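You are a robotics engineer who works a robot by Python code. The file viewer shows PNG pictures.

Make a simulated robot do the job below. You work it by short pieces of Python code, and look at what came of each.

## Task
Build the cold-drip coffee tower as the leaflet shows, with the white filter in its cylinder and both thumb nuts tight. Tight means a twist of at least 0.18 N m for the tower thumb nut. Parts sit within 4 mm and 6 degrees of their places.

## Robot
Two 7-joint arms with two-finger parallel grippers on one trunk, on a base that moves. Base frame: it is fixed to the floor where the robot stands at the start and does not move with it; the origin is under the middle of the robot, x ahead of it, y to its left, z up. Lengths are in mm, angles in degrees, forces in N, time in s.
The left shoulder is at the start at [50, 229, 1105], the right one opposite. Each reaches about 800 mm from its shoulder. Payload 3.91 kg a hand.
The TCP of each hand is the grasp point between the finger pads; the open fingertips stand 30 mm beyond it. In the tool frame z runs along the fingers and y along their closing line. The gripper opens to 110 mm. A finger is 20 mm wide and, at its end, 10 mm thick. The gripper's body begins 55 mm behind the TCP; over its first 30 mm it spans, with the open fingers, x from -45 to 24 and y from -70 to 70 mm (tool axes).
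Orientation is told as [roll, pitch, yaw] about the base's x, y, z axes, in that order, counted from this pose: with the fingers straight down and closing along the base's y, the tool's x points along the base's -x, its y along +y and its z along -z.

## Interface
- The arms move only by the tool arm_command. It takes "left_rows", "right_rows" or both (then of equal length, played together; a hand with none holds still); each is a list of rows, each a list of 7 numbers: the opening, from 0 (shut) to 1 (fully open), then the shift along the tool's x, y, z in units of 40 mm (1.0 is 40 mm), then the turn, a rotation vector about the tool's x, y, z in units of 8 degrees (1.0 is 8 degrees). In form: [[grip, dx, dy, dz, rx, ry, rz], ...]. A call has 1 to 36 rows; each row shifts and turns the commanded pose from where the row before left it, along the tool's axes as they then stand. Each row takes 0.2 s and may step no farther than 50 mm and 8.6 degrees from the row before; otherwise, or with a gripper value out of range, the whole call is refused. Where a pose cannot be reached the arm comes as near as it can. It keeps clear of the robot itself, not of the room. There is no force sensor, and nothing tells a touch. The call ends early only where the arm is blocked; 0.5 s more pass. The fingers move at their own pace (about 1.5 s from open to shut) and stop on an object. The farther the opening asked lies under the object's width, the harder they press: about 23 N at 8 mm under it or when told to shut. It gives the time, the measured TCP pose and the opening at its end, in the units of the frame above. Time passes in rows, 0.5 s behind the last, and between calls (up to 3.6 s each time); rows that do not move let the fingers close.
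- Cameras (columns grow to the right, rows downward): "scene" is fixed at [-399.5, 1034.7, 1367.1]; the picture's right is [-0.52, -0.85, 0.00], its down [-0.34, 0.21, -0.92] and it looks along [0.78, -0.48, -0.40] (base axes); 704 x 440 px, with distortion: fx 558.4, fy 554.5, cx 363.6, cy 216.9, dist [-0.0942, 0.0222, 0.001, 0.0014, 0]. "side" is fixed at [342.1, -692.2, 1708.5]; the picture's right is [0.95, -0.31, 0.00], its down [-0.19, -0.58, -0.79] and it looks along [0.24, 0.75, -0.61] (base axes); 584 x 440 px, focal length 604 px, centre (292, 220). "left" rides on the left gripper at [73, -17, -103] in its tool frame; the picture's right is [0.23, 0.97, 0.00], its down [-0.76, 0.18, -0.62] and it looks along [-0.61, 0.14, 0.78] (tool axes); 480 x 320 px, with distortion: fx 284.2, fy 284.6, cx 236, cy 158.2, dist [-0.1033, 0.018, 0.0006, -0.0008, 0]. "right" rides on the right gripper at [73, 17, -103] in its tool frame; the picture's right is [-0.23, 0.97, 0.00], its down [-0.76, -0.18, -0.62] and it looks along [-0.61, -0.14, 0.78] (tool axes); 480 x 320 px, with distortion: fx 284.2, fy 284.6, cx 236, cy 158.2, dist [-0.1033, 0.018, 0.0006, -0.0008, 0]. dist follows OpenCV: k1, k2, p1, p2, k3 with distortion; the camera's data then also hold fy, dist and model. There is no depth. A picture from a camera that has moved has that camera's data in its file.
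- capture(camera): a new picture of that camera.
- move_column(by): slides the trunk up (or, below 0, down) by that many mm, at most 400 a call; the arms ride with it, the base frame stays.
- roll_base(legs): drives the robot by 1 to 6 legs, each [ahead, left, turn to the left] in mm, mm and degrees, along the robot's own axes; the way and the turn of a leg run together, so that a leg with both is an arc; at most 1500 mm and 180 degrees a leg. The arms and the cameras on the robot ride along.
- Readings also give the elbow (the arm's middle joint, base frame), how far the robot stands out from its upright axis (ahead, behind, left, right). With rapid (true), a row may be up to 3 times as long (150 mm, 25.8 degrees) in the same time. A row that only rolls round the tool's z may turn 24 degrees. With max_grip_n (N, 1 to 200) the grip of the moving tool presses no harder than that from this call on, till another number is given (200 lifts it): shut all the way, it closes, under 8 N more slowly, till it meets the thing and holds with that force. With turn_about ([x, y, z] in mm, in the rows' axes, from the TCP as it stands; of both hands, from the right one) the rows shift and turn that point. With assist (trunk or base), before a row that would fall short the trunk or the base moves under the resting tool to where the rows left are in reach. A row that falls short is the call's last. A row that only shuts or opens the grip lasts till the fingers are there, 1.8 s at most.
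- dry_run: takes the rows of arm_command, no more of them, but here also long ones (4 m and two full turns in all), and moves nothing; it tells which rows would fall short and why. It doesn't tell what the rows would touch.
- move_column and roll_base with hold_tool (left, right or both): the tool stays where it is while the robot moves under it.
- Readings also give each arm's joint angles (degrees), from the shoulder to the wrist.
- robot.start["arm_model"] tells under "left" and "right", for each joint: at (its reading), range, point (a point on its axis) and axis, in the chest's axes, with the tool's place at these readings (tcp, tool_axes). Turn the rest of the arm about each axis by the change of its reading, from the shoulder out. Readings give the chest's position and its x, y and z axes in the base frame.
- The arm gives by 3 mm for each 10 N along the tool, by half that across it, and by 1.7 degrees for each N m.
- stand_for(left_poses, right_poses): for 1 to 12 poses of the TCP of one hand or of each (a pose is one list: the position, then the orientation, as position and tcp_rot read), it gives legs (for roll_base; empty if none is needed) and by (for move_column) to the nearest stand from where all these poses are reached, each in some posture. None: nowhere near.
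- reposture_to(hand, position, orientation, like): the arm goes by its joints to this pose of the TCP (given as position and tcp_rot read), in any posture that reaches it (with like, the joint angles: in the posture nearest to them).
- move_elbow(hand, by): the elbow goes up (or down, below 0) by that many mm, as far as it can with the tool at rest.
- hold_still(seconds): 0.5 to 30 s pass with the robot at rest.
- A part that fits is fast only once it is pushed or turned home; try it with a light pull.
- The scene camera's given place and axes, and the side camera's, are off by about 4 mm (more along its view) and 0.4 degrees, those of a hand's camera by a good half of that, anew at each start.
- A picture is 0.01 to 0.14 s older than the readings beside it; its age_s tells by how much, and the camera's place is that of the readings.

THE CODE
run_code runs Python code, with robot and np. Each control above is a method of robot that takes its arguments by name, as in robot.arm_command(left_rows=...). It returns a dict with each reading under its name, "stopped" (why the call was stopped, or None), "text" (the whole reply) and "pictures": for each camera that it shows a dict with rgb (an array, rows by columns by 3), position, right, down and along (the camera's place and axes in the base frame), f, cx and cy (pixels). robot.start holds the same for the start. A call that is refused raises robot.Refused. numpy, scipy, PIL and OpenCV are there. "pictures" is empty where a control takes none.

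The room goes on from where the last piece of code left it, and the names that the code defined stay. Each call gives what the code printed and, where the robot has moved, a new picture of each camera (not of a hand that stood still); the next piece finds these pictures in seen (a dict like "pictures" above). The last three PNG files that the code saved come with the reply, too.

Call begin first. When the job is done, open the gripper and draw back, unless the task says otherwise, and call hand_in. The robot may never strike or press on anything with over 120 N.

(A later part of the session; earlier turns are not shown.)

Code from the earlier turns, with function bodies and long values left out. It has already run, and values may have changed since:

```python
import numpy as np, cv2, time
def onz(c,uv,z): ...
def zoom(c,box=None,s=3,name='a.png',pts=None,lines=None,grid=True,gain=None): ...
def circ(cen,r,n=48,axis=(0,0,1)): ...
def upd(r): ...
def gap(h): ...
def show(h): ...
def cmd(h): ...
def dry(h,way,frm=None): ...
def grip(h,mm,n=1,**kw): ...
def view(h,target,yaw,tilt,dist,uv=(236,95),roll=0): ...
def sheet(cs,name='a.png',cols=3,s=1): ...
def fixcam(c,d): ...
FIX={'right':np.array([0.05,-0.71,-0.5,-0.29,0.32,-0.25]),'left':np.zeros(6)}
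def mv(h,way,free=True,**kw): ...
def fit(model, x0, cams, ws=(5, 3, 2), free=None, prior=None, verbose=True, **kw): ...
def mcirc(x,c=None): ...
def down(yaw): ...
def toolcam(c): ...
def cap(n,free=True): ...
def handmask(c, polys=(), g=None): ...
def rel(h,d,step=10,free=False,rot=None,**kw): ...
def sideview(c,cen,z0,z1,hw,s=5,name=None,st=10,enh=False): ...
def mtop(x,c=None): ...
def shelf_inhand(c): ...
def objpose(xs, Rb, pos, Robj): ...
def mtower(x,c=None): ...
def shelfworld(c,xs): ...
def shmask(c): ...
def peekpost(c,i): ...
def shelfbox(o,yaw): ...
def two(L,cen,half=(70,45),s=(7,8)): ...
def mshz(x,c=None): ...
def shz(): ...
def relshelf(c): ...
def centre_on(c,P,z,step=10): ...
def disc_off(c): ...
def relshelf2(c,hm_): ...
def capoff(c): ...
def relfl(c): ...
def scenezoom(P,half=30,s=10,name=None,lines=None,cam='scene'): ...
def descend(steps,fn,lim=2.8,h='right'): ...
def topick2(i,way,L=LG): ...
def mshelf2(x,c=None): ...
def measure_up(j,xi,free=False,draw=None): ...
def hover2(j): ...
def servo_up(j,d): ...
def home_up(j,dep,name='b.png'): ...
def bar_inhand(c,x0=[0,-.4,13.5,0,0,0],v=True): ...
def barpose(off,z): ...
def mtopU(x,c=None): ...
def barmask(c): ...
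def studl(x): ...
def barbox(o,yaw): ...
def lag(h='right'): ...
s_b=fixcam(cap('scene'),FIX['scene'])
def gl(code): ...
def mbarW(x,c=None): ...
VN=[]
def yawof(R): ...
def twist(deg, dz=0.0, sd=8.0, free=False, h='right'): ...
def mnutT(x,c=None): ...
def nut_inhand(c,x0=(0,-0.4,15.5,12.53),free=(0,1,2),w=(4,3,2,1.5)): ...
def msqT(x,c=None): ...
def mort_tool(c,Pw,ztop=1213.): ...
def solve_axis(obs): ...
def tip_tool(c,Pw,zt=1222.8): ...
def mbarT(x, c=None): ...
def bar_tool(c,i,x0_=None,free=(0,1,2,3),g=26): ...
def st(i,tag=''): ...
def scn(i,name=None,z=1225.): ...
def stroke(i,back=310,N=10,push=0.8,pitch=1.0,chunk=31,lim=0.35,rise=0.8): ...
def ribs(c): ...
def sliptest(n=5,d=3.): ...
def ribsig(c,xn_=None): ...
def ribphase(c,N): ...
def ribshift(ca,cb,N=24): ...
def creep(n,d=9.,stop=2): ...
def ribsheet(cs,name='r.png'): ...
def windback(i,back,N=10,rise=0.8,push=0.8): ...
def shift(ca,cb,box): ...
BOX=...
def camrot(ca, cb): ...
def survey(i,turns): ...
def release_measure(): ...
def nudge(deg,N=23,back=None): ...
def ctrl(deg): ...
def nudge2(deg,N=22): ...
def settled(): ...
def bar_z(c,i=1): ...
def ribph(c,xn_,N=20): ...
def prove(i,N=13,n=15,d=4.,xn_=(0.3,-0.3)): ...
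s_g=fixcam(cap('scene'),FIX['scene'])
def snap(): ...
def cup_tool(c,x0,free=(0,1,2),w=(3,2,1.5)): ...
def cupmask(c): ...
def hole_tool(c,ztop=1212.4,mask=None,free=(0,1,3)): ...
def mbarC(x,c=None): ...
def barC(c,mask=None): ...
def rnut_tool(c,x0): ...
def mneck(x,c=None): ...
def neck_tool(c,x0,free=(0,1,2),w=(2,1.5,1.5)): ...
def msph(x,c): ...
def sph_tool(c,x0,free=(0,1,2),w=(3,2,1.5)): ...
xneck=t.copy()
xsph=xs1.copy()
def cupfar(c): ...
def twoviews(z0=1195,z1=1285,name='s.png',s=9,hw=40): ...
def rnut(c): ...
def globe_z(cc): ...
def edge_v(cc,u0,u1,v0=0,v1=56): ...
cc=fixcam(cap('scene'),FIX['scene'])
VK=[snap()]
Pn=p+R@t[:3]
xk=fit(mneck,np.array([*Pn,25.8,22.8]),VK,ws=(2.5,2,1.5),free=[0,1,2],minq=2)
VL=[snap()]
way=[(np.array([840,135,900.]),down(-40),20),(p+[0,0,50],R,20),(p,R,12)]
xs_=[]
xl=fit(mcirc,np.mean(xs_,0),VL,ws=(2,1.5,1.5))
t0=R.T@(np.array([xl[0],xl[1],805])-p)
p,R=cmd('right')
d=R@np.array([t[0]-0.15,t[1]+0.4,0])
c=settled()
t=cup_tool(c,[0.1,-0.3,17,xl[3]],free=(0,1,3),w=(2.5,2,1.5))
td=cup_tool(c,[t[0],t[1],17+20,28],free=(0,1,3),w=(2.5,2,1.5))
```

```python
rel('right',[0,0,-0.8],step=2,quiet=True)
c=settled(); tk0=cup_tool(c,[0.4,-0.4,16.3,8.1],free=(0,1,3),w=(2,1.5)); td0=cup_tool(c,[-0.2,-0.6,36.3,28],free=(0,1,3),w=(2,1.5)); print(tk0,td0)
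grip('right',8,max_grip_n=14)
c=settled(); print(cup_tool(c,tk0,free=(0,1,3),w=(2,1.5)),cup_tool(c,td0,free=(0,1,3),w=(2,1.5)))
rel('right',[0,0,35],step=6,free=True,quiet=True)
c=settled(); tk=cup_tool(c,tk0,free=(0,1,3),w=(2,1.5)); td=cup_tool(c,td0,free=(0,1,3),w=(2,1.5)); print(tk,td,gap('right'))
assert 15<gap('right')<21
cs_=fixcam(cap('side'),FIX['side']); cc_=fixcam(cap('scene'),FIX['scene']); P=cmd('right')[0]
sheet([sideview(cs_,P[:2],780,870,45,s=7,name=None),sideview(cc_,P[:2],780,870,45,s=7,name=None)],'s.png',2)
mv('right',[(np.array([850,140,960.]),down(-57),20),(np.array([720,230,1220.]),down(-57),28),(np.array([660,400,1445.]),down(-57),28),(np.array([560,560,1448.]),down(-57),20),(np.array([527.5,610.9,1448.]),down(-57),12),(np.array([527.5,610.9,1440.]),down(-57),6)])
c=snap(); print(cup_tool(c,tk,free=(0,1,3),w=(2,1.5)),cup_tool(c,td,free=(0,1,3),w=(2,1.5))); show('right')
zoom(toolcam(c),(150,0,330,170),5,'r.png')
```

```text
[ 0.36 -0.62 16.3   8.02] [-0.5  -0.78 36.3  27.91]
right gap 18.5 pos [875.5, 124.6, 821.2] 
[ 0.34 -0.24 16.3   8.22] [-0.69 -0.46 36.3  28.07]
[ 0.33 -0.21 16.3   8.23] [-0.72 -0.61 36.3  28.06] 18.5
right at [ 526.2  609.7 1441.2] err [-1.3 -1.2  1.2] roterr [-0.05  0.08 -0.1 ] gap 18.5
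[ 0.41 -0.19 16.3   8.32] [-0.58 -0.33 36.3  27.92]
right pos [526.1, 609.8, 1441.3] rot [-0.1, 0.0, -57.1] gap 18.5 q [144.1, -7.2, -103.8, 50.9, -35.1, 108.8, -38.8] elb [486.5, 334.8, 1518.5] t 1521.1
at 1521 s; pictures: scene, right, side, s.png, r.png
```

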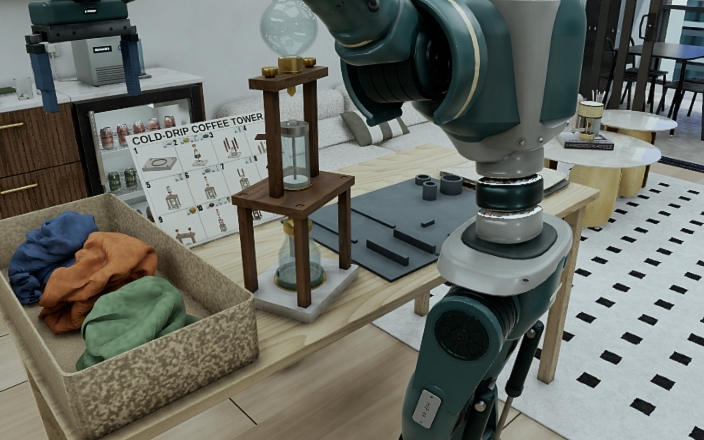

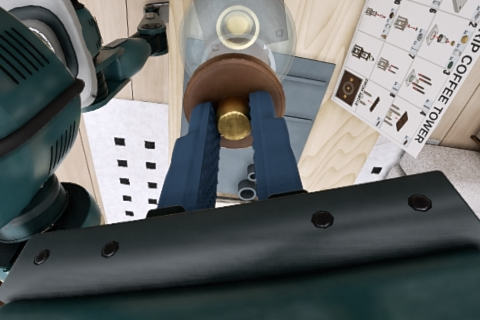

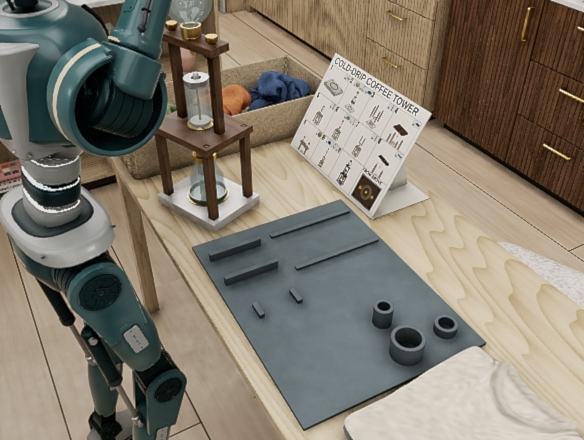

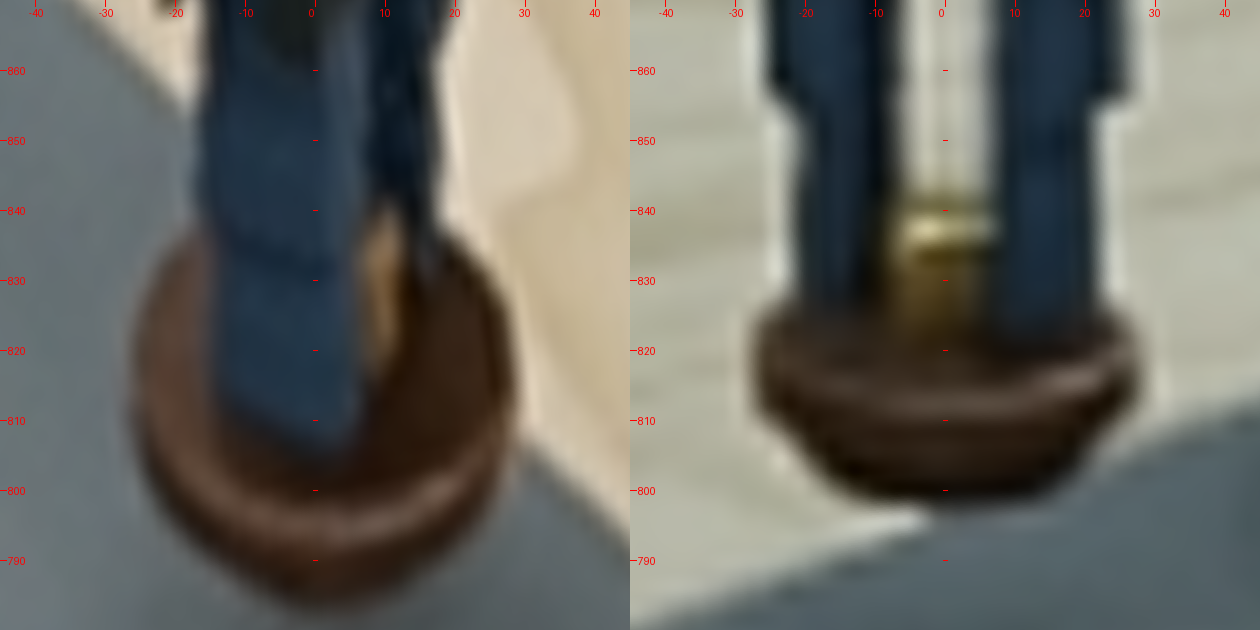

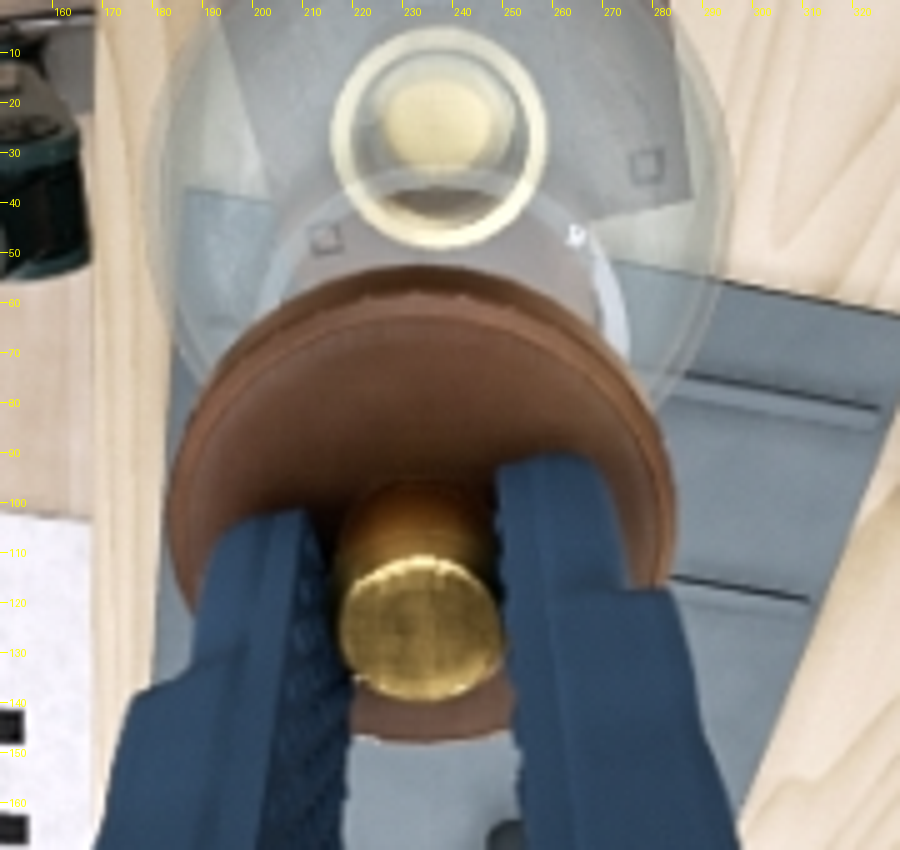

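```python
def lidmask(c):
    return handmask(c,polys=[[tuple(q) for z in (33,45) for q in circ([-0.3,-0.4,z],28.5,32)]],g=18)
c0=VK[0]; ct0=toolcam(c0); p,R=c0['est']
n0=neck_tool(c0,R.T@(xk[:3]-p)); s0=fit(msph,np.array([n0[0],n0[1],n0[2]+65.5,51.3]),[ct0],ws=(3,2,1.5),free=[0,1,3],verbose=False,minq=2,mask=handmask(c0,g=72))
u0=fit(mnutT,np.array([*(R.T@(np.array([528.5,611.2,1239])-p)),21.9]),[ct0],ws=(3,2,1.5),free=[0,1,3],verbose=False,minq=2)
print(n0,s0,u0)
def mglobe(x,c):
    d=np.array(x[:3])-n0[:3]
    return [circ(x[:3],25.8),circ(x[:3],22.8)]+msph([*(s0[:3]+d),s0[3]],c)+[circ(u0[:3]+d,u0[3])]
def globe_tool(c,x0,free=(0,1,2),w=(3,2,1.5)):
    return fit(mglobe,np.array(x0[:3],float),[toolcam(c)],ws=w,free=list(free),verbose=False,minq=2,mask=lidmask(c))
t=globe_tool(c,[0.5,2,86.5],w=(4,3,2,1.5)); print(t,globe_tool(c,[0.5,2,86.5],free=(0,1)), fit(mneck,np.array([*t,25.8,22.8]),[toolcam(c)],ws=(2,1.5),free=[0,1],verbose=False,minq=2,mask=lidmask(c)))
zoom(toolcam(c),(150,0,330,170),5,'r.png',lines=[l_[k:k+3] for l_ in mglobe(t,toolcam(c)) for k in range(0,len(l_)-3,6)])
```

```text
[ 1.5  -0.4  43.72 25.8  22.8 ] [  1.27  -0.53 109.22  51.14] [  1.33   0.12 159.09  21.88]
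[ 0.99  2.15 85.34] [ 0.74  2.12 86.5 ] [ 0.93  2.09 85.34 25.8  22.8 ]
at 1521 s; pictures: r.png
```

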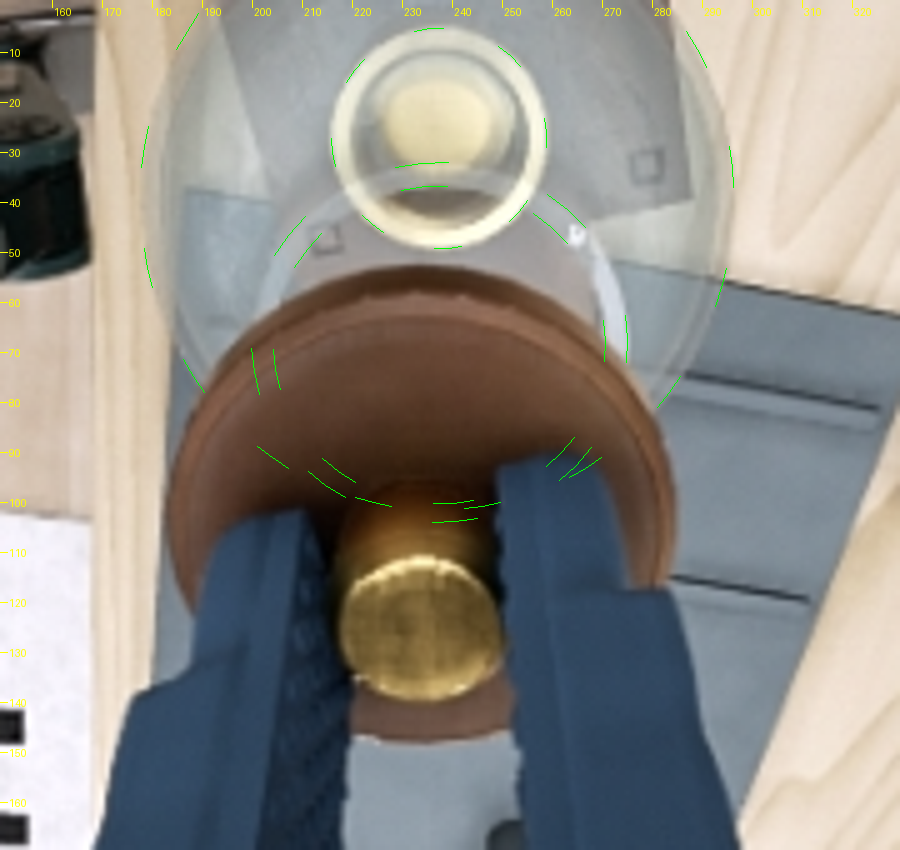

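```python
tg=np.array([0.2,-0.55])
p,R=cmd('right'); rel('right',R@np.array([*(t[:2]-tg),0])+[0,0,-15],step=4,quiet=True)
c=settled(); t=globe_tool(c,[*tg,t[2]-15]); print(t,cmd('right')[0],lag()[0])
p,R=cmd('right'); rel('right',R@np.array([*(t[:2]-tg)*0.7,0])+[0,0,-(t[2]-57.5)],step=4,quiet=True)
c=settled(); t=globe_tool(c,[*tg,57.5]); print(t,globe_tool(c,[*tg,57.5],free=(0,1)),cmd('right')[0],lag()[0])
zoom(toolcam(c),(150,0,330,170),5,'r.png',lines=[l_[k:k+3] for l_ in mglobe(t,toolcam(c)) for k in range(0,len(l_)-3,6)])
```

```text
[-0.87 -0.95 70.16] [ 528.57  612.71 1425.22] [-0.6  0.6  0.8]
[ 0.74 -0.45 57.9 ] [ 0.83 -0.43 57.5 ] [ 528.74  611.93 1412.56] [ 0.8 -1.1  0.5]
at 1525 s; pictures: scene, right, side, r.png
```

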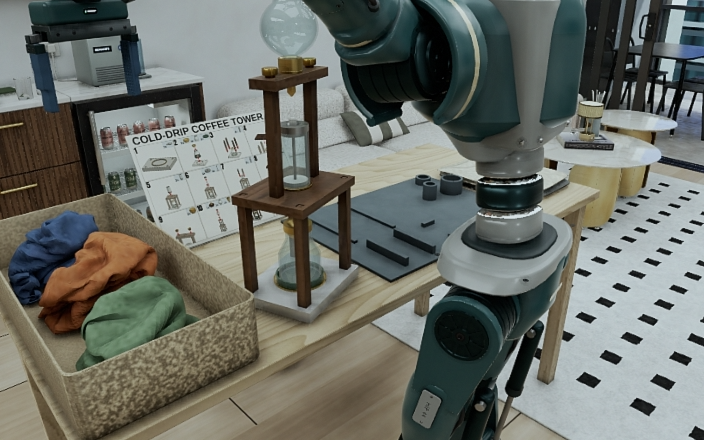

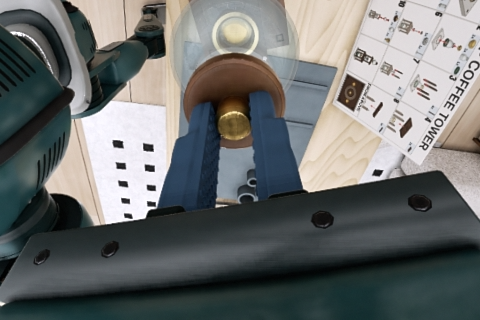

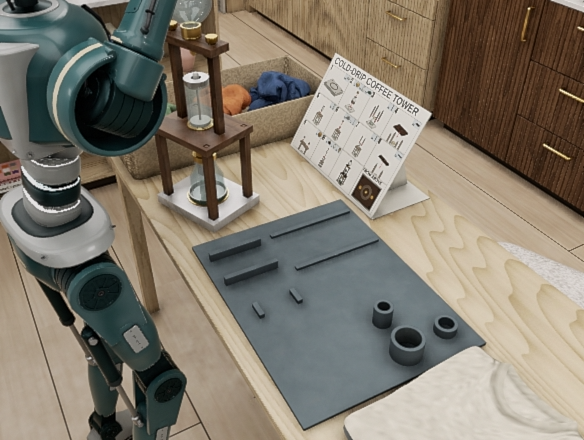

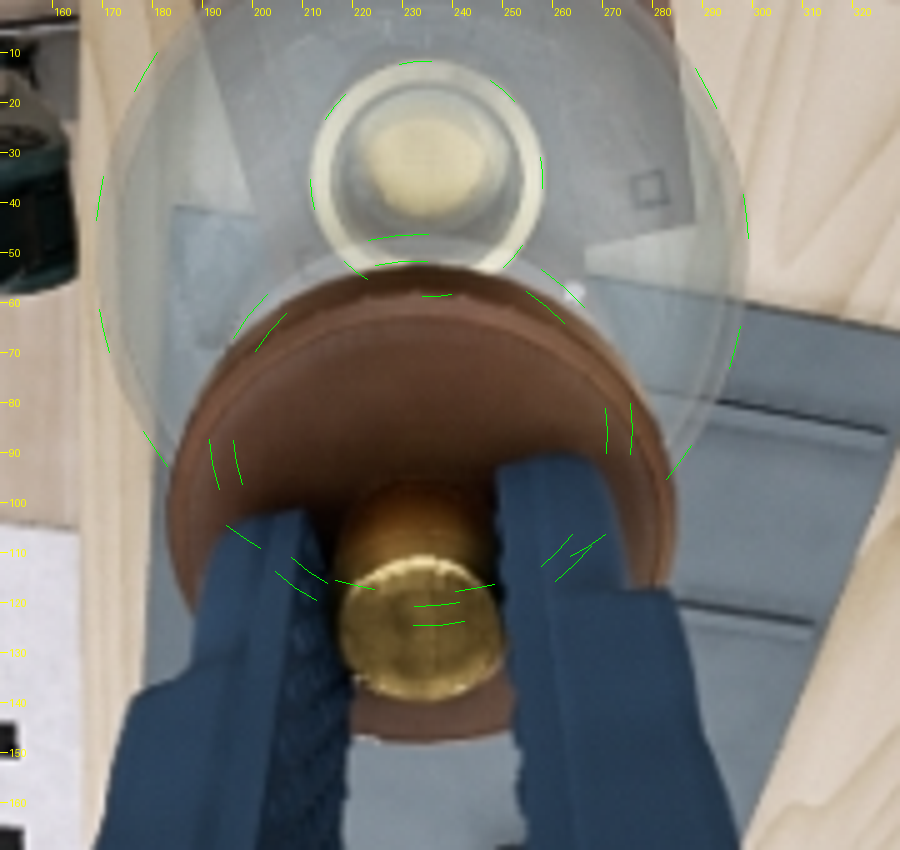

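```python
p,R=cmd('right'); rel('right',R@np.array([0.4,0.1,0])+[0,0,-3],step=2,quiet=True)
zr=1412.56-57.7; tz=54.7
s_h=fixcam(cap('scene'),FIX['scene'])
for dz in (2.5,2.5,2.5,2,1.5,1.5,1.5,1.5):
    rel('right',[0,0,-dz],step=2,quiet=True); c=settled(); zc=cmd('right')[0][2]
    t=globe_tool(c,[0.3,-0.5,zc-zr]); t2=globe_tool(c,[0.3,-0.5,zc-zr],free=(1,2)); l=lag(); cc=fixcam(cap('scene'),FIX['scene'])
    print('cmd %.1f exp %.1f'%(zc,zc-zr),np.round(t,1),np.round(t2,1),'lag',l[0],'lid',np.round(cup_tool(c,td,free=(0,1,3),w=(2,1.5)),1),'globe',shift(s_h,cc,(256,8,280,50)))
    if t[2]-(zc-zr)>1.8 or l[0][2]>2.8: break
zoom(toolcam(c),(150,0,330,170),5,'r.png',lines=[l_[k:k+3] for l_ in mglobe(t,toolcam(c)) for k in range(0,len(l_)-3,6)])
```

```text
cmd 1407.1 exp 52.2 [ 0.4 -0.2 52.7] [ 0.3 -0.2 52.8] lag [-0.3  0.1  1.1] lid [-0.6 -0.6 36.3 28.1] globe [-0.03 -0.01]
cmd 1404.6 exp 49.7 [ 0.2 -0.3 50.5] [ 0.3 -0.3 50.3] lag [ 0.2 -0.2  1.2] lid [-0.6 -0.6 36.3 28.1] globe [-0.02  0.01]
cmd 1402.1 exp 47.2 [ 0.1 -0.3 47.9] [ 0.3 -0.3 47.6] lag [-0.6 -0.5  0.7] lid [-0.6 -0.5 36.3 28.1] globe [0.01 0.01]
cmd 1400.1 exp 45.2 [ 0.5  0.4 45.8] [ 0.3  0.4 46. ] lag [-0.9 -1.8  0.7] lid [-0.6 -0.6 36.3 28.1] globe [-0.02  0.01]
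cmd 1398.6 exp 43.7 [ 0.4  0.6 44. ] [ 0.3  0.5 44.1] lag [-1.2 -1.5  0.3] lid [-0.6 -0.6 36.3 28.1] globe [0.01 0.01]
cmd 1397.1 exp 42.2 [ 0.2  0.6 42.6] [ 0.3  0.6 42.5] lag [-0.4 -0.9 -0.2] lid [-0.7 -0.6 36.3 28.1] globe [-0.05  0.02]
cmd 1395.6 exp 40.7 [ 0.3  0.8 41.9] [ 0.3  0.8 41.9] lag [-0.6 -1.   0.9] lid [-0.7 -0.6 36.3 28.1] globe [ 0.04 -0.01]
cmd 1394.1 exp 39.2 [ 0.1  0.8 42. ] [ 0.3  0.8 41.7] lag [-0.9 -1.2  2.4] lid [-0.6 -0.6 36.3 28.1] globe [0.15 0.04]
at 1537 s; pictures: scene, right, side, r.png
```

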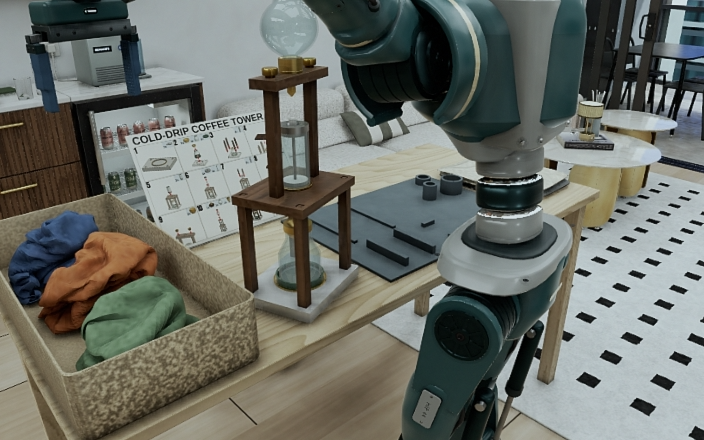

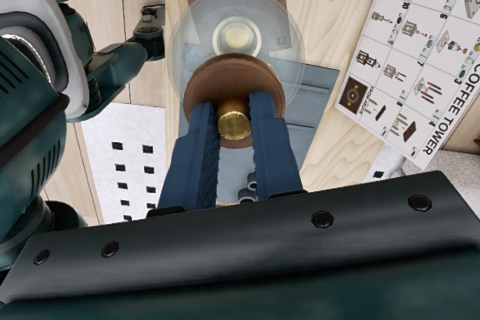

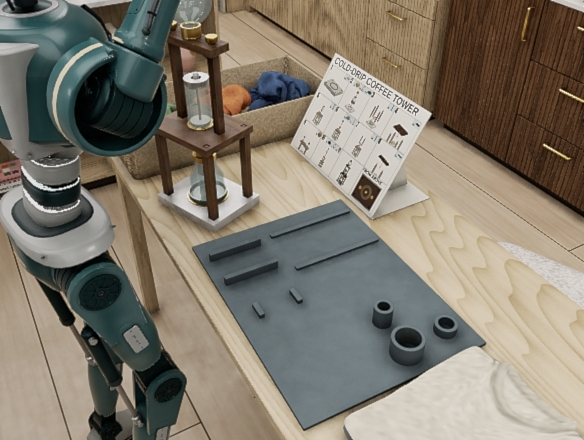

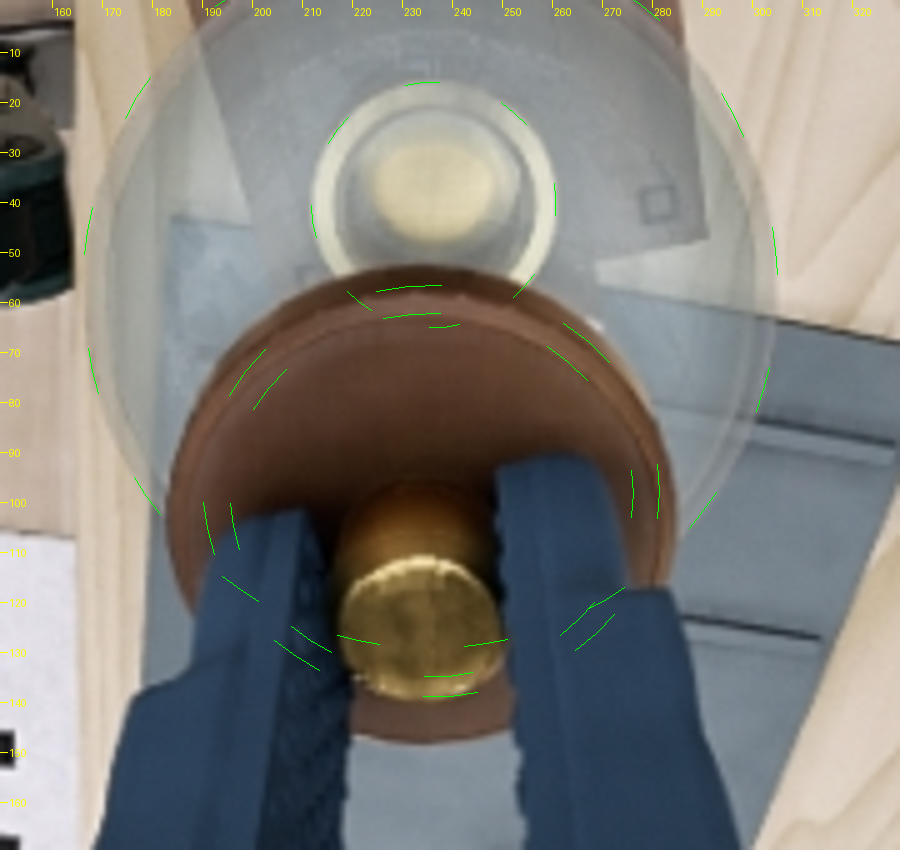

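```python
rel('right',[0,0,2.7],step=1.5,quiet=True)
p,R=cmd('right'); rel('right',R@np.array([0,0.9,0]),step=1,quiet=True)
rel('right',[0,0,-0.7],step=1,quiet=True)
c=settled(); print(globe_tool(c,[0.3,0,42]),lag()[0])
grip('right',24); grip('right',45)
c=settled(); print(globe_tool(c,[0.3,0,42]),cup_tool(c,tk,free=(0,1,3),w=(2,1.5)),cup_tool(c,td,free=(0,1,3),w=(2,1.5)))
rel('right',[0,0,38],step=6,free=True,quiet=True)
c=snap(); show('right')
zoom(c,None,2,'r.png')
for yaw,tilt,dist,z in [(75,90,330,1300),(90,85,330,1300),(100,85,330,1300),(110,85,330,1300),(100,70,330,1300),(85,70,330,1300)]:
    p,R=view('right',np.array([528,611,z]),yaw,tilt,dist,uv=(236,95))
    print(yaw,tilt,p.round(),(p+R@[73,17,-103]).round(),str(dry('right',[(np.array([640,420,1440.]),down(0),25),(p+[20,-50,40],R,25),(p,R,20)]))[:130])
```

```text
[ 0.11 -0.34 41.84] [ 0.  -0.4  1. ]
right gap 23.5 pos [527.9, 612.4, 1396.6] 
right gap 44.6 pos [527.8, 612.3, 1396.8] 
[ 0.16 -1.05 40.72] [-0.53 -1.41 16.3   8.42] [-1.33 -1.98 36.3  28.04]
right pos [527.6, 612.3, 1434.6] rot [-0.2, 0.0, -57.1] gap 44.6 q [142.9, -7.1, -102.7, 51.3, -36.5, 108.6, -38.2] elb [491.4, 336.9, 1516.5] t 1543.3
75 90 [ 481.  412. 1321.] [ 443.  292. 1300.] right hand would fall short: row 24, 25, 26, 27, 28 (row 24: joint 4 at its end (1 is at the shoulder); short by 9.0 mm and 5.0 de
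90 85 [ 534.  409. 1339.] [ 528.  282. 1329.] every row is in reach
100 85 [ 569.  413. 1339.] [ 585.  287. 1329.] every row is in reach
110 85 [ 602.  423. 1339.] [ 640.  302. 1329.] right hand would fall short: row 25, 26, 27 (row 25: joint 6, 7 at its end (1 is at the shoulder); short by 3.0 mm and 4.0 degrees
100 70 [ 566.  430. 1390.] [ 582.  306. 1413.] every row is in reach
85 70 [ 518.  426. 1390.] [ 501.  302. 1413.] every row is in reach
at 1543 s; pictures: scene, right, side, r.png
```

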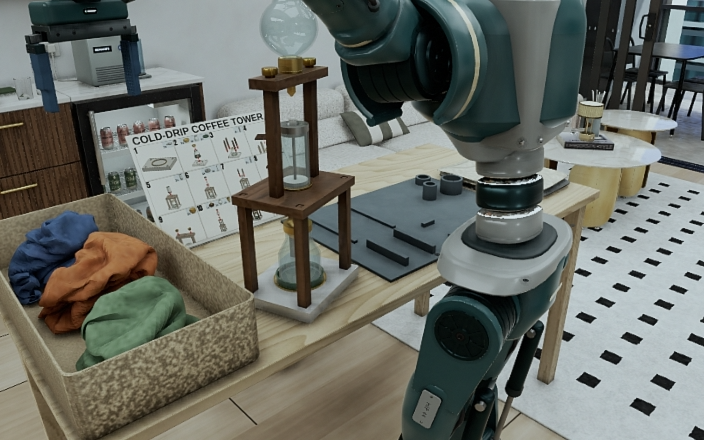

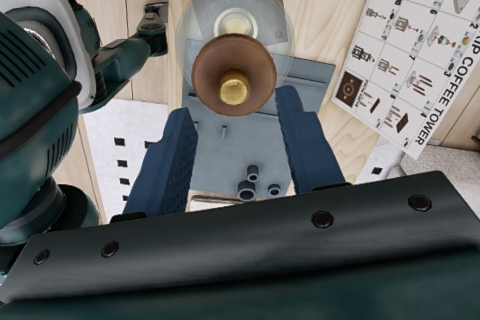

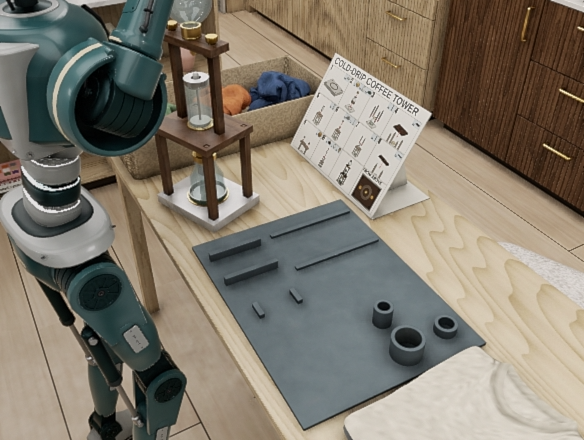

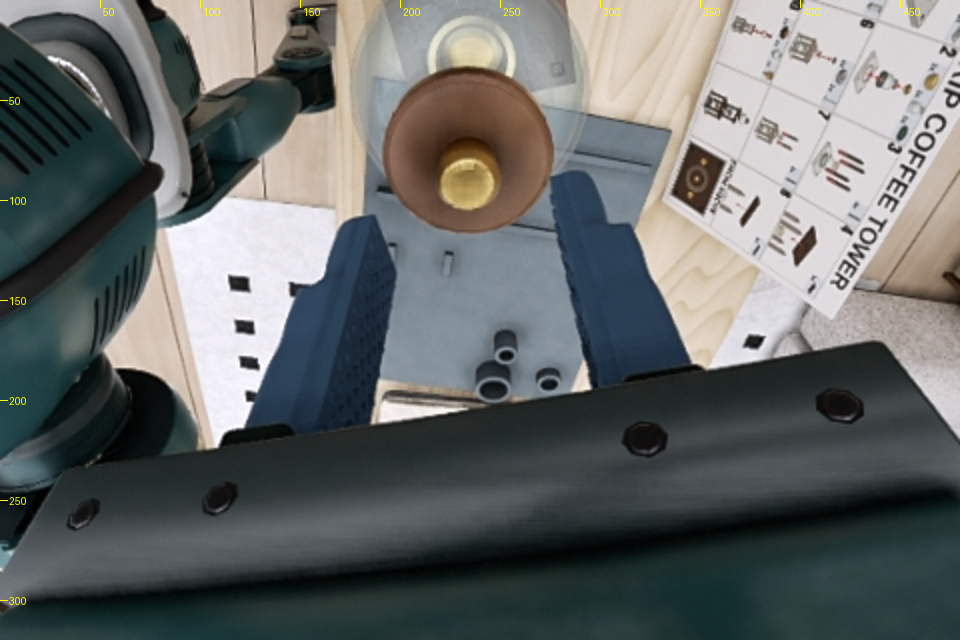

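```python
grip('right',110)
p,R=view('right',np.array([528,611,1300]),97,85,335,uv=(236,95))
mv('right',[(np.array([560,560,1445.]),down(-57),15),(np.array([640,420,1440.]),down(0),20),(p+[20,-50,40],R,20),(p,R,15)])
cF1=snap(); show('right')
sideview(cF1,np.array([528,611]),1160,1400,110,s=4,name='n.png',st=20)
zoom(cF1,None,2,'r.png')
```

```text
right gap 110.1 pos [527.6, 612.3, 1434.7] 
right at [ 560.3  407.8 1339.5] err [1.39 1.41 0.41] roterr [-0.12 -0.28 -0.05] gap 110.1
right pos [560.4, 407.8, 1339.7] rot [5.8, -59.3, 97.3] gap 110.1 q [58.0, 27.8, -0.6, 127.2, -74.8, 104.2, -172.2] elb [621.2, 170.1, 1144.3] t 1553.0
at 1553 s; pictures: scene, right, side, n.png, r.png
```

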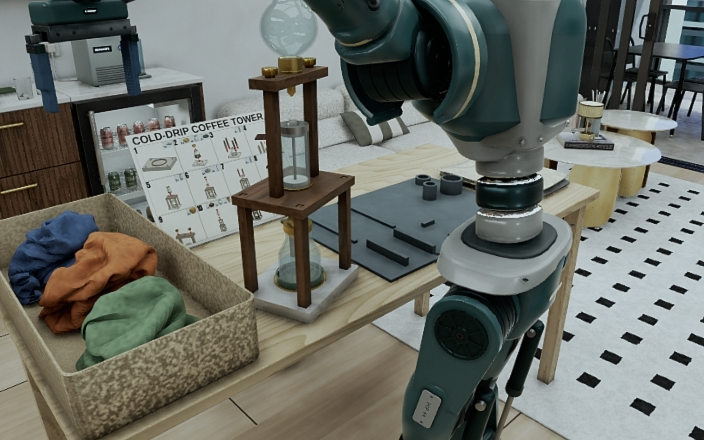

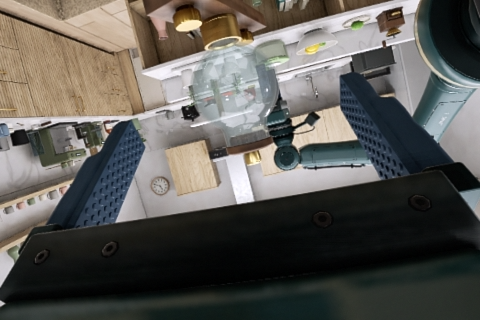

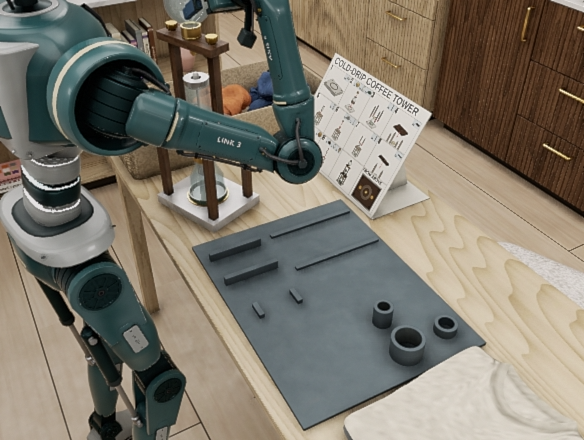

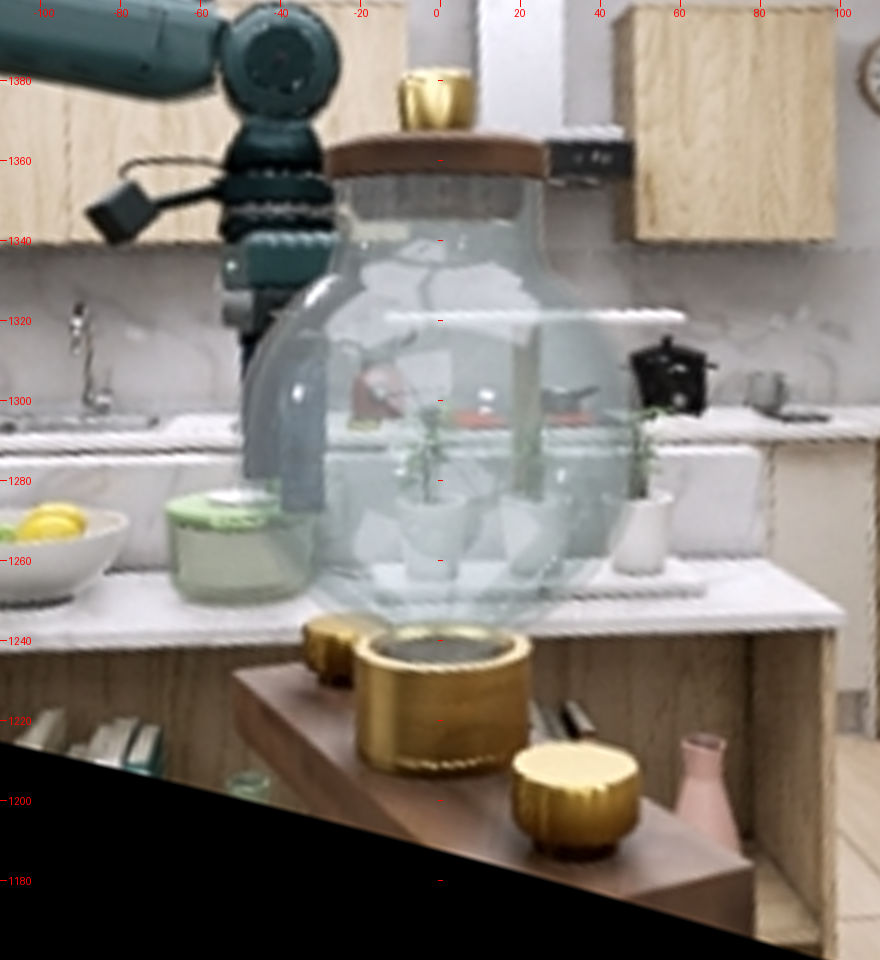

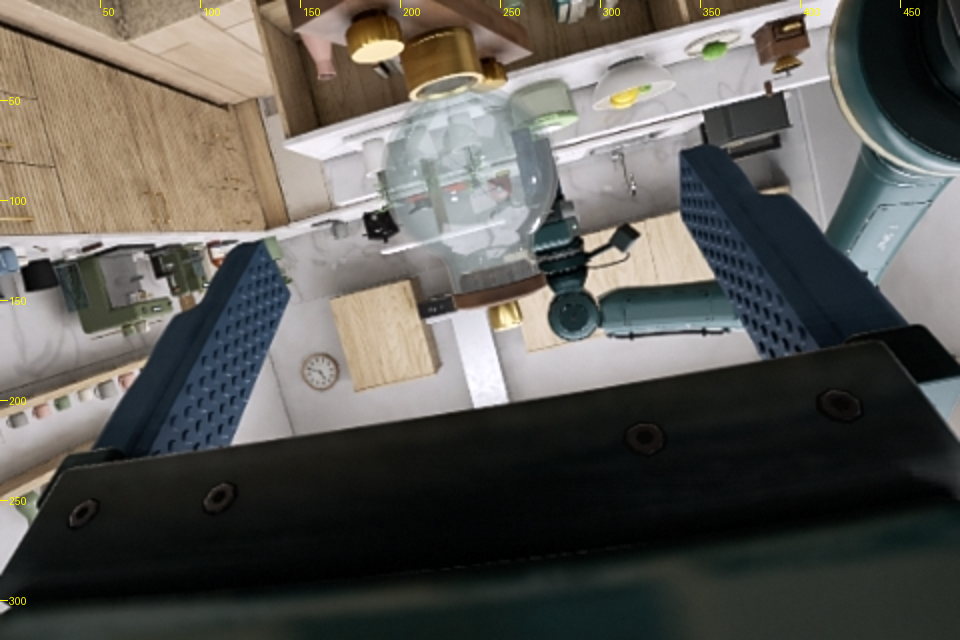

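```python
ok=[]
for z,yaw,tilt,dist in [(1060,97,78,340),(900,100,78,340)]:
    p,R=view('right',np.array([528,611,z]),yaw,tilt,dist,uv=(236,90))
    r_=str(dry('right',[(p,R,20)])); print(p.round(),(p+R@[73,17,-103]).round(),r_[:140])
    if 'every row' not in r_: break
    mv('right',[(p,R,15)]); c=snap(); ok.append(c); show('right')
ims=[sideview(c,np.array([528,611]),z0,z1,130,s=3,name=None,st=20) for c,(z0,z1) in zip(ok,[(940,1220),(750,1030)])]
if ims: sheet(ims,'n.png',2)
s_z=fixcam(cap('scene'),FIX['scene'])
BOX['cap']=(280,116,312,140); BOX['cylfoot']=(284,172,314,193); BOX['funnel']=(280,218,293,262); BOX['coaster']=(272,268,298,294)
print({k:shift(s_b,s_z,b).tolist() for k,b in BOX.items() if k not in('barL','barR')})
sheet([zoom(s_b,(225,0,365,330),4,None),zoom(s_z,(225,0,365,330),4,None)],'s.png',2)
```

```text
[ 559.  408. 1127.] [ 569.  281. 1131.] right hand would fall short: row 2, 3, 4, 5, 6, 7, 8, 9, 10, 11 (row 2: joint 6, 7 at its end (1 is at the shoulder); short by 8.0 mm and 0.
{'postL': [-0.28, 0.41], 'shelfL': [-0.1, -0.14], 'shelfR': [0.05, 0.03], 'shelfF': [-0.25, -0.16], 'baseF': [-0.38, -0.01], 'baseR': [-0.01, 0.01], 'postR': [-0.12, 0.12], 'cap': [-0.11, -0.12], 'cylfoot': [-0.07, -0.06], 'funnel': [0.21, -0.02], 'coaster': [-0.1, -0.02]}
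at 1553 s; pictures: scene, side, s.png
```

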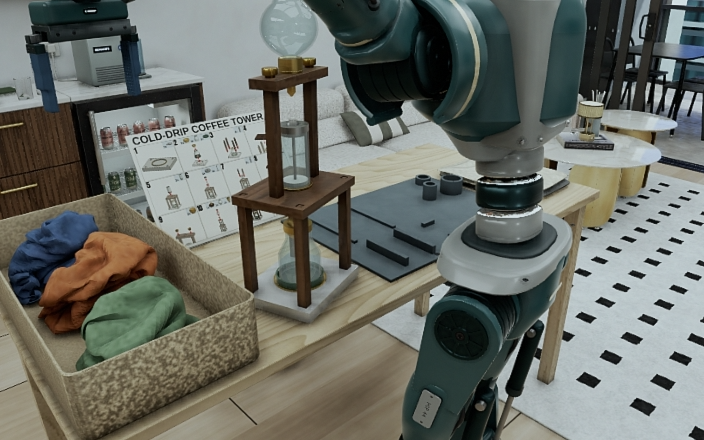

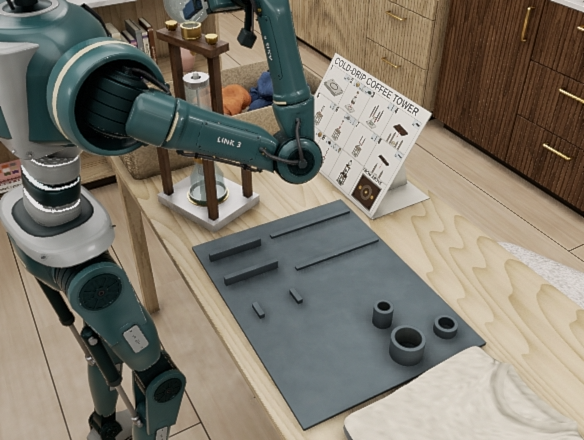

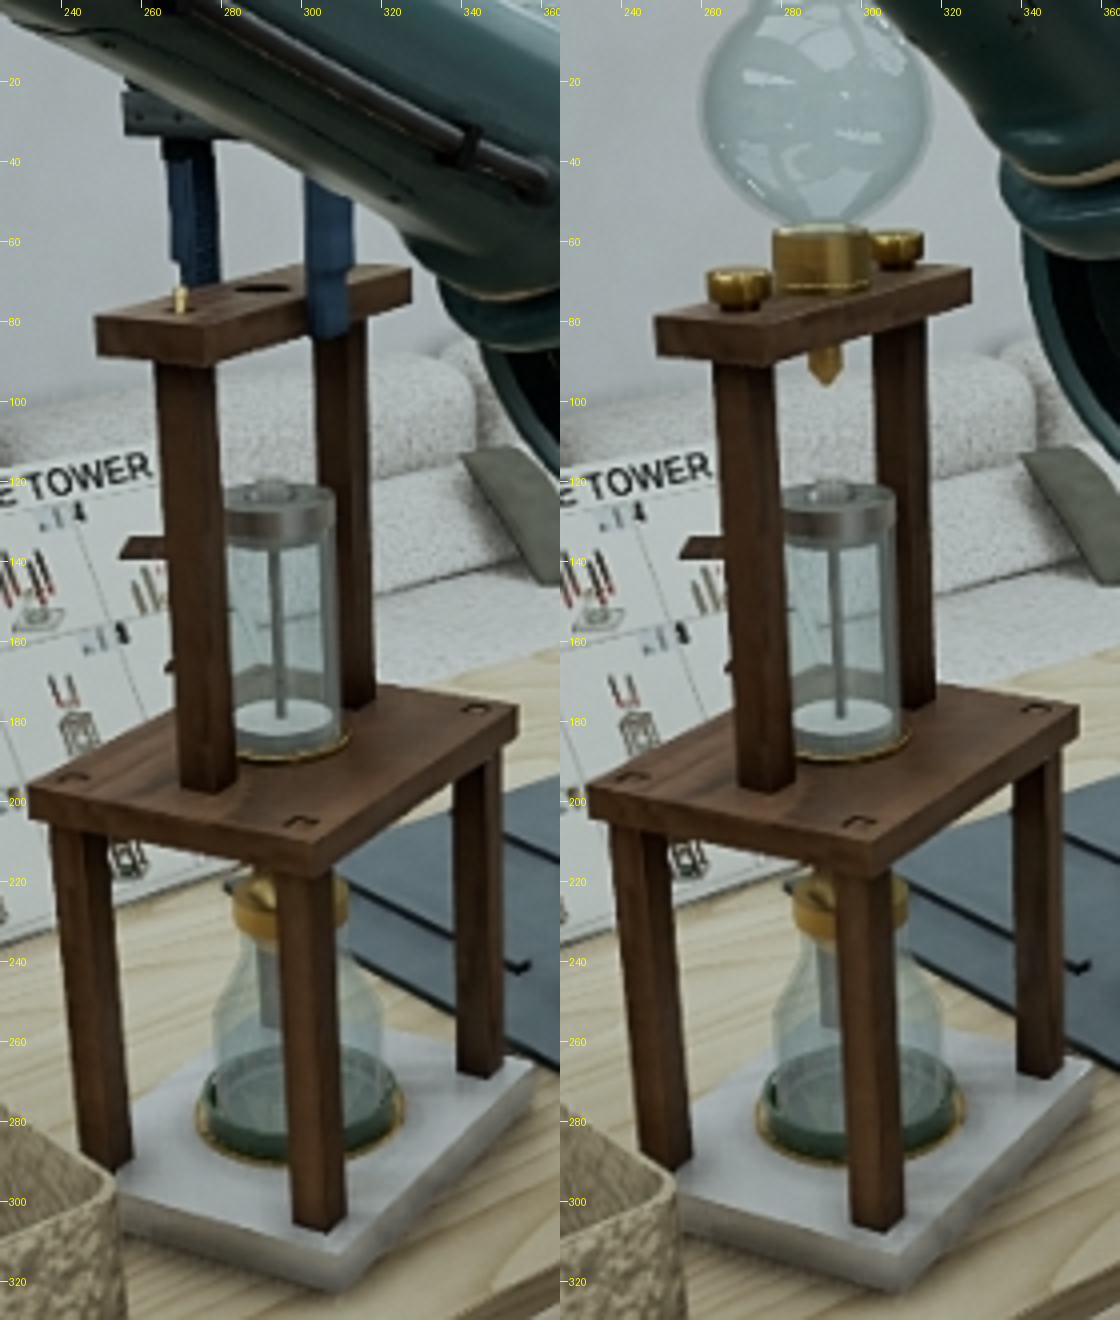

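```python
p,R=cmd('right')
mv('right',[(p+[25,-50,30],R,15),(np.array([670,350,1380.]),down(10),20),(np.array([700,260,1220.]),down(10),25)])
show('right')
best=None
for yaw,tilt,dist in [(35,55,330),(40,50,330),(45,45,330)]:
    p,R=view('right',np.array([870,540,880.]),yaw,tilt,dist,uv=(236,90))
    r_=str(dry('right',[(p,R,20)])); print(p.round(),(p+R@[73,17,-103]).round(),(p+R@[0,0,30]).round(),r_[:100])
s_z=fixcam(cap('side'),FIX['side'])
zoom(s_z,(280,45,440,225),6,'s.png')
```

```text
right at [ 698.   260.6 1218.5] err [-2.   0.6 -1.5] roterr [ 0.02 -0.1   0.2 ] gap 110.1
right pos [698.0, 260.6, 1218.5] rot [0.0, -0.1, 10.2] gap 110.1 q [125.9, 66.8, -108.0, 109.7, -72.0, 99.7, -124.6] elb [562.3, 0.6, 1348.8] t 1559.1
[ 747.  446. 1016.] [ 649.  385. 1069.] [757. 457. 991.] every row is in reach
[ 765.  444. 1029.] [ 676.  378. 1092.] [ 773.  454. 1002.] every row is in reach
[ 783.  445. 1041.] [ 705.  375. 1113.] [ 789.  454. 1013.] every row is in reach
at 1559 s; pictures: scene, right, side, s.png
```

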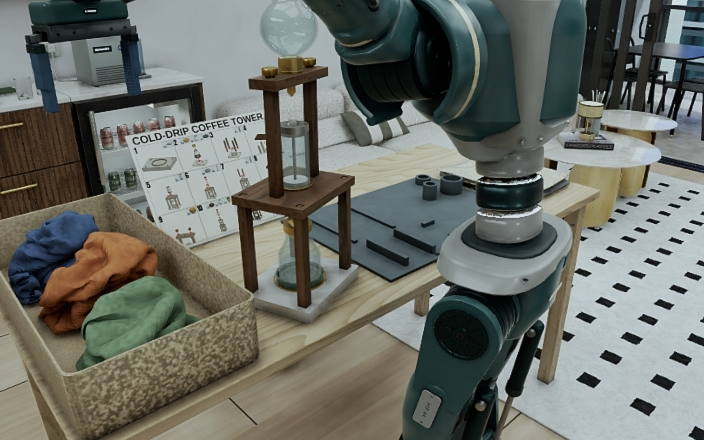

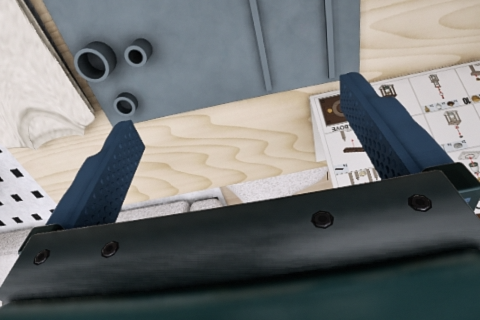

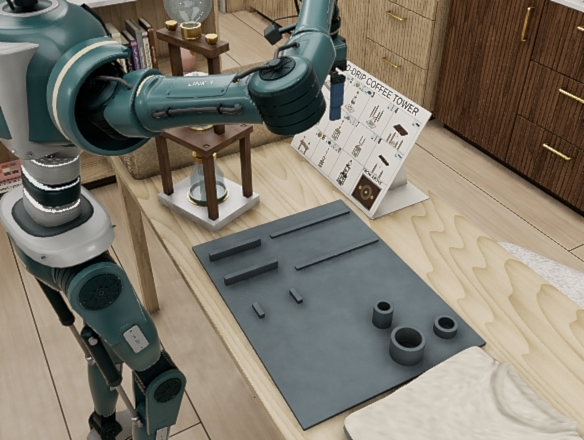

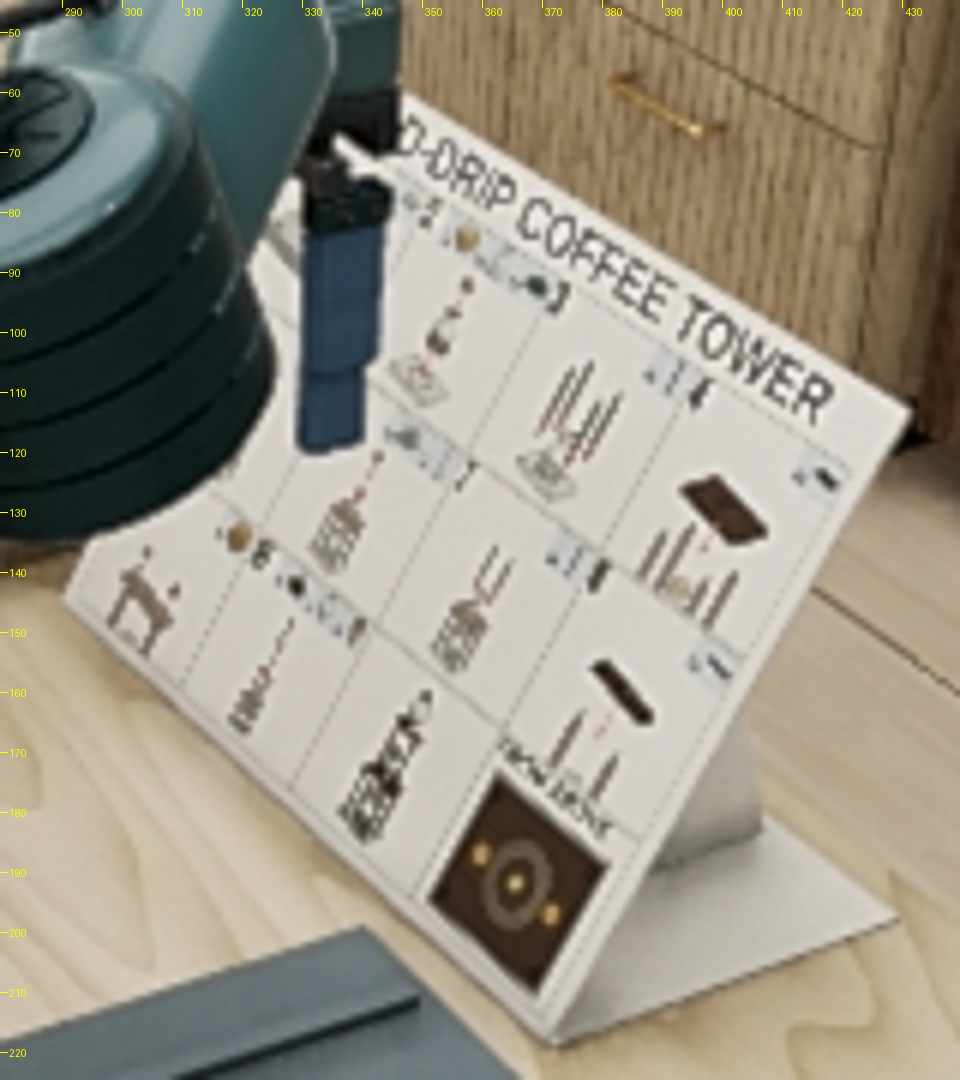

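```python
s_1=fixcam(cap('scene'),FIX['scene'])
upd(robot.hold_still(seconds=8))
s_2=fixcam(cap('scene'),FIX['scene'])
BOX['globe']=(256,8,300,54); BOX['valve']=(276,54,304,76)
print({k:shift(s_1,s_2,b).tolist() for k,b in BOX.items()})
show('left'); show('right')
zoom(s_2,(215,0,375,335),3,'s.png',grid=False)
```

```text
{'barL': [-0.02, -0.0], 'postL': [0.02, 0.19], 'shelfL': [0.02, -0.01], 'shelfR': [0.01, 0.01], 'shelfF': [0.02, -0.01], 'baseF': [-0.01, -0.01], 'baseR': [-0.01, -0.02], 'barR': [0.0, 0.0], 'postR': [-0.01, -0.16], 'cap': [0.14, -0.02], 'cylfoot': [0.11, -0.04], 'funnel': [0.06, 0.05], 'coaster': [-0.03, 0.01], 'globe': [-0.03, -0.01], 'valve': [-0.05, -0.02]}
left pos [404.6, 955.9, 1249.5] rot [-0.2, 0.2, 23.5] gap 110.0 q [-10.0, 130.9, 6.2, 95.5, 130.1, -81.3, 8.5] elb [119.3, 866.0, 1470.6] t 1567.1
right pos [698.0, 260.6, 1218.8] rot [0.0, -0.1, 10.2] gap 110.1 q [125.9, 66.7, -108.0, 109.7, -71.9, 99.8, -124.5] elb [561.1, -0.3, 1351.8] t 1567.1
at 1567 s; pictures: scene, side, s.png
```

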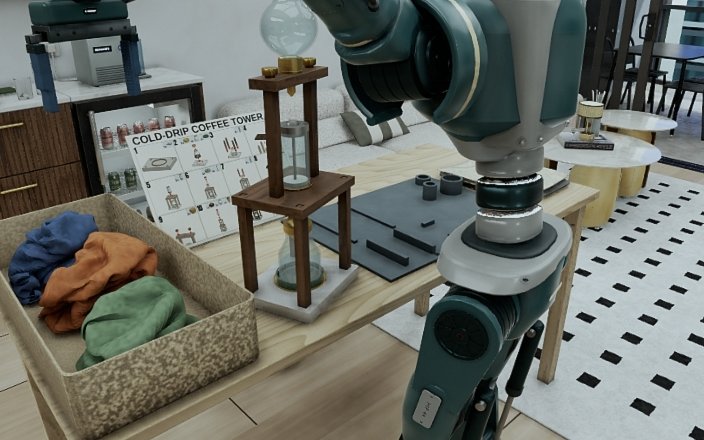

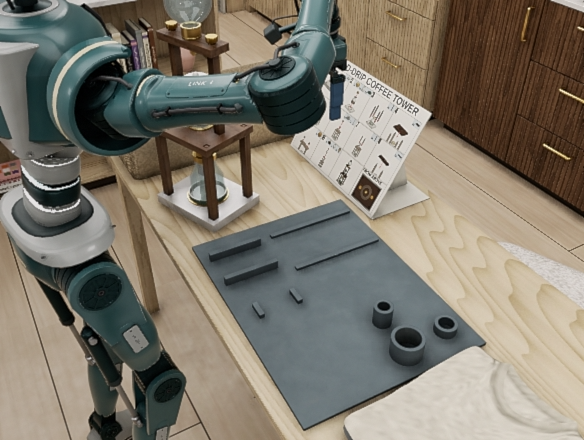

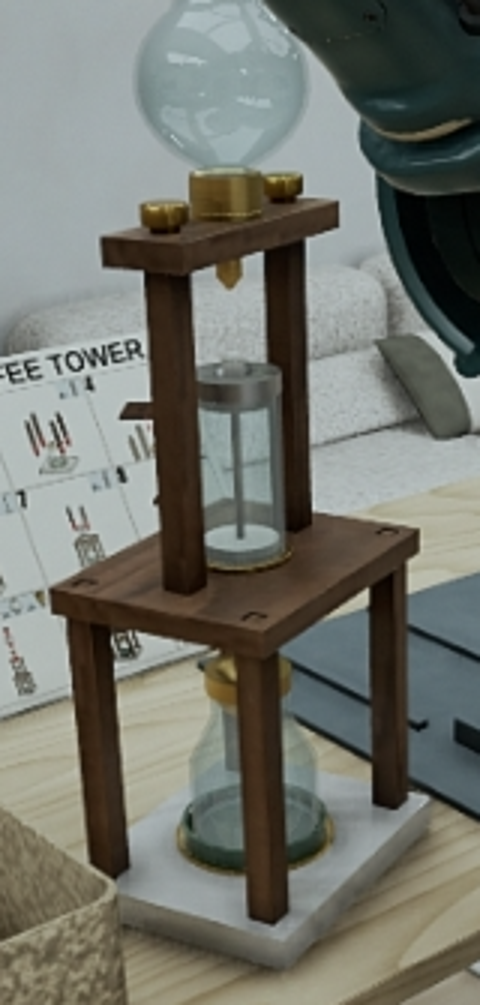

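Request:
hand_in()

```text
Handed in.
```

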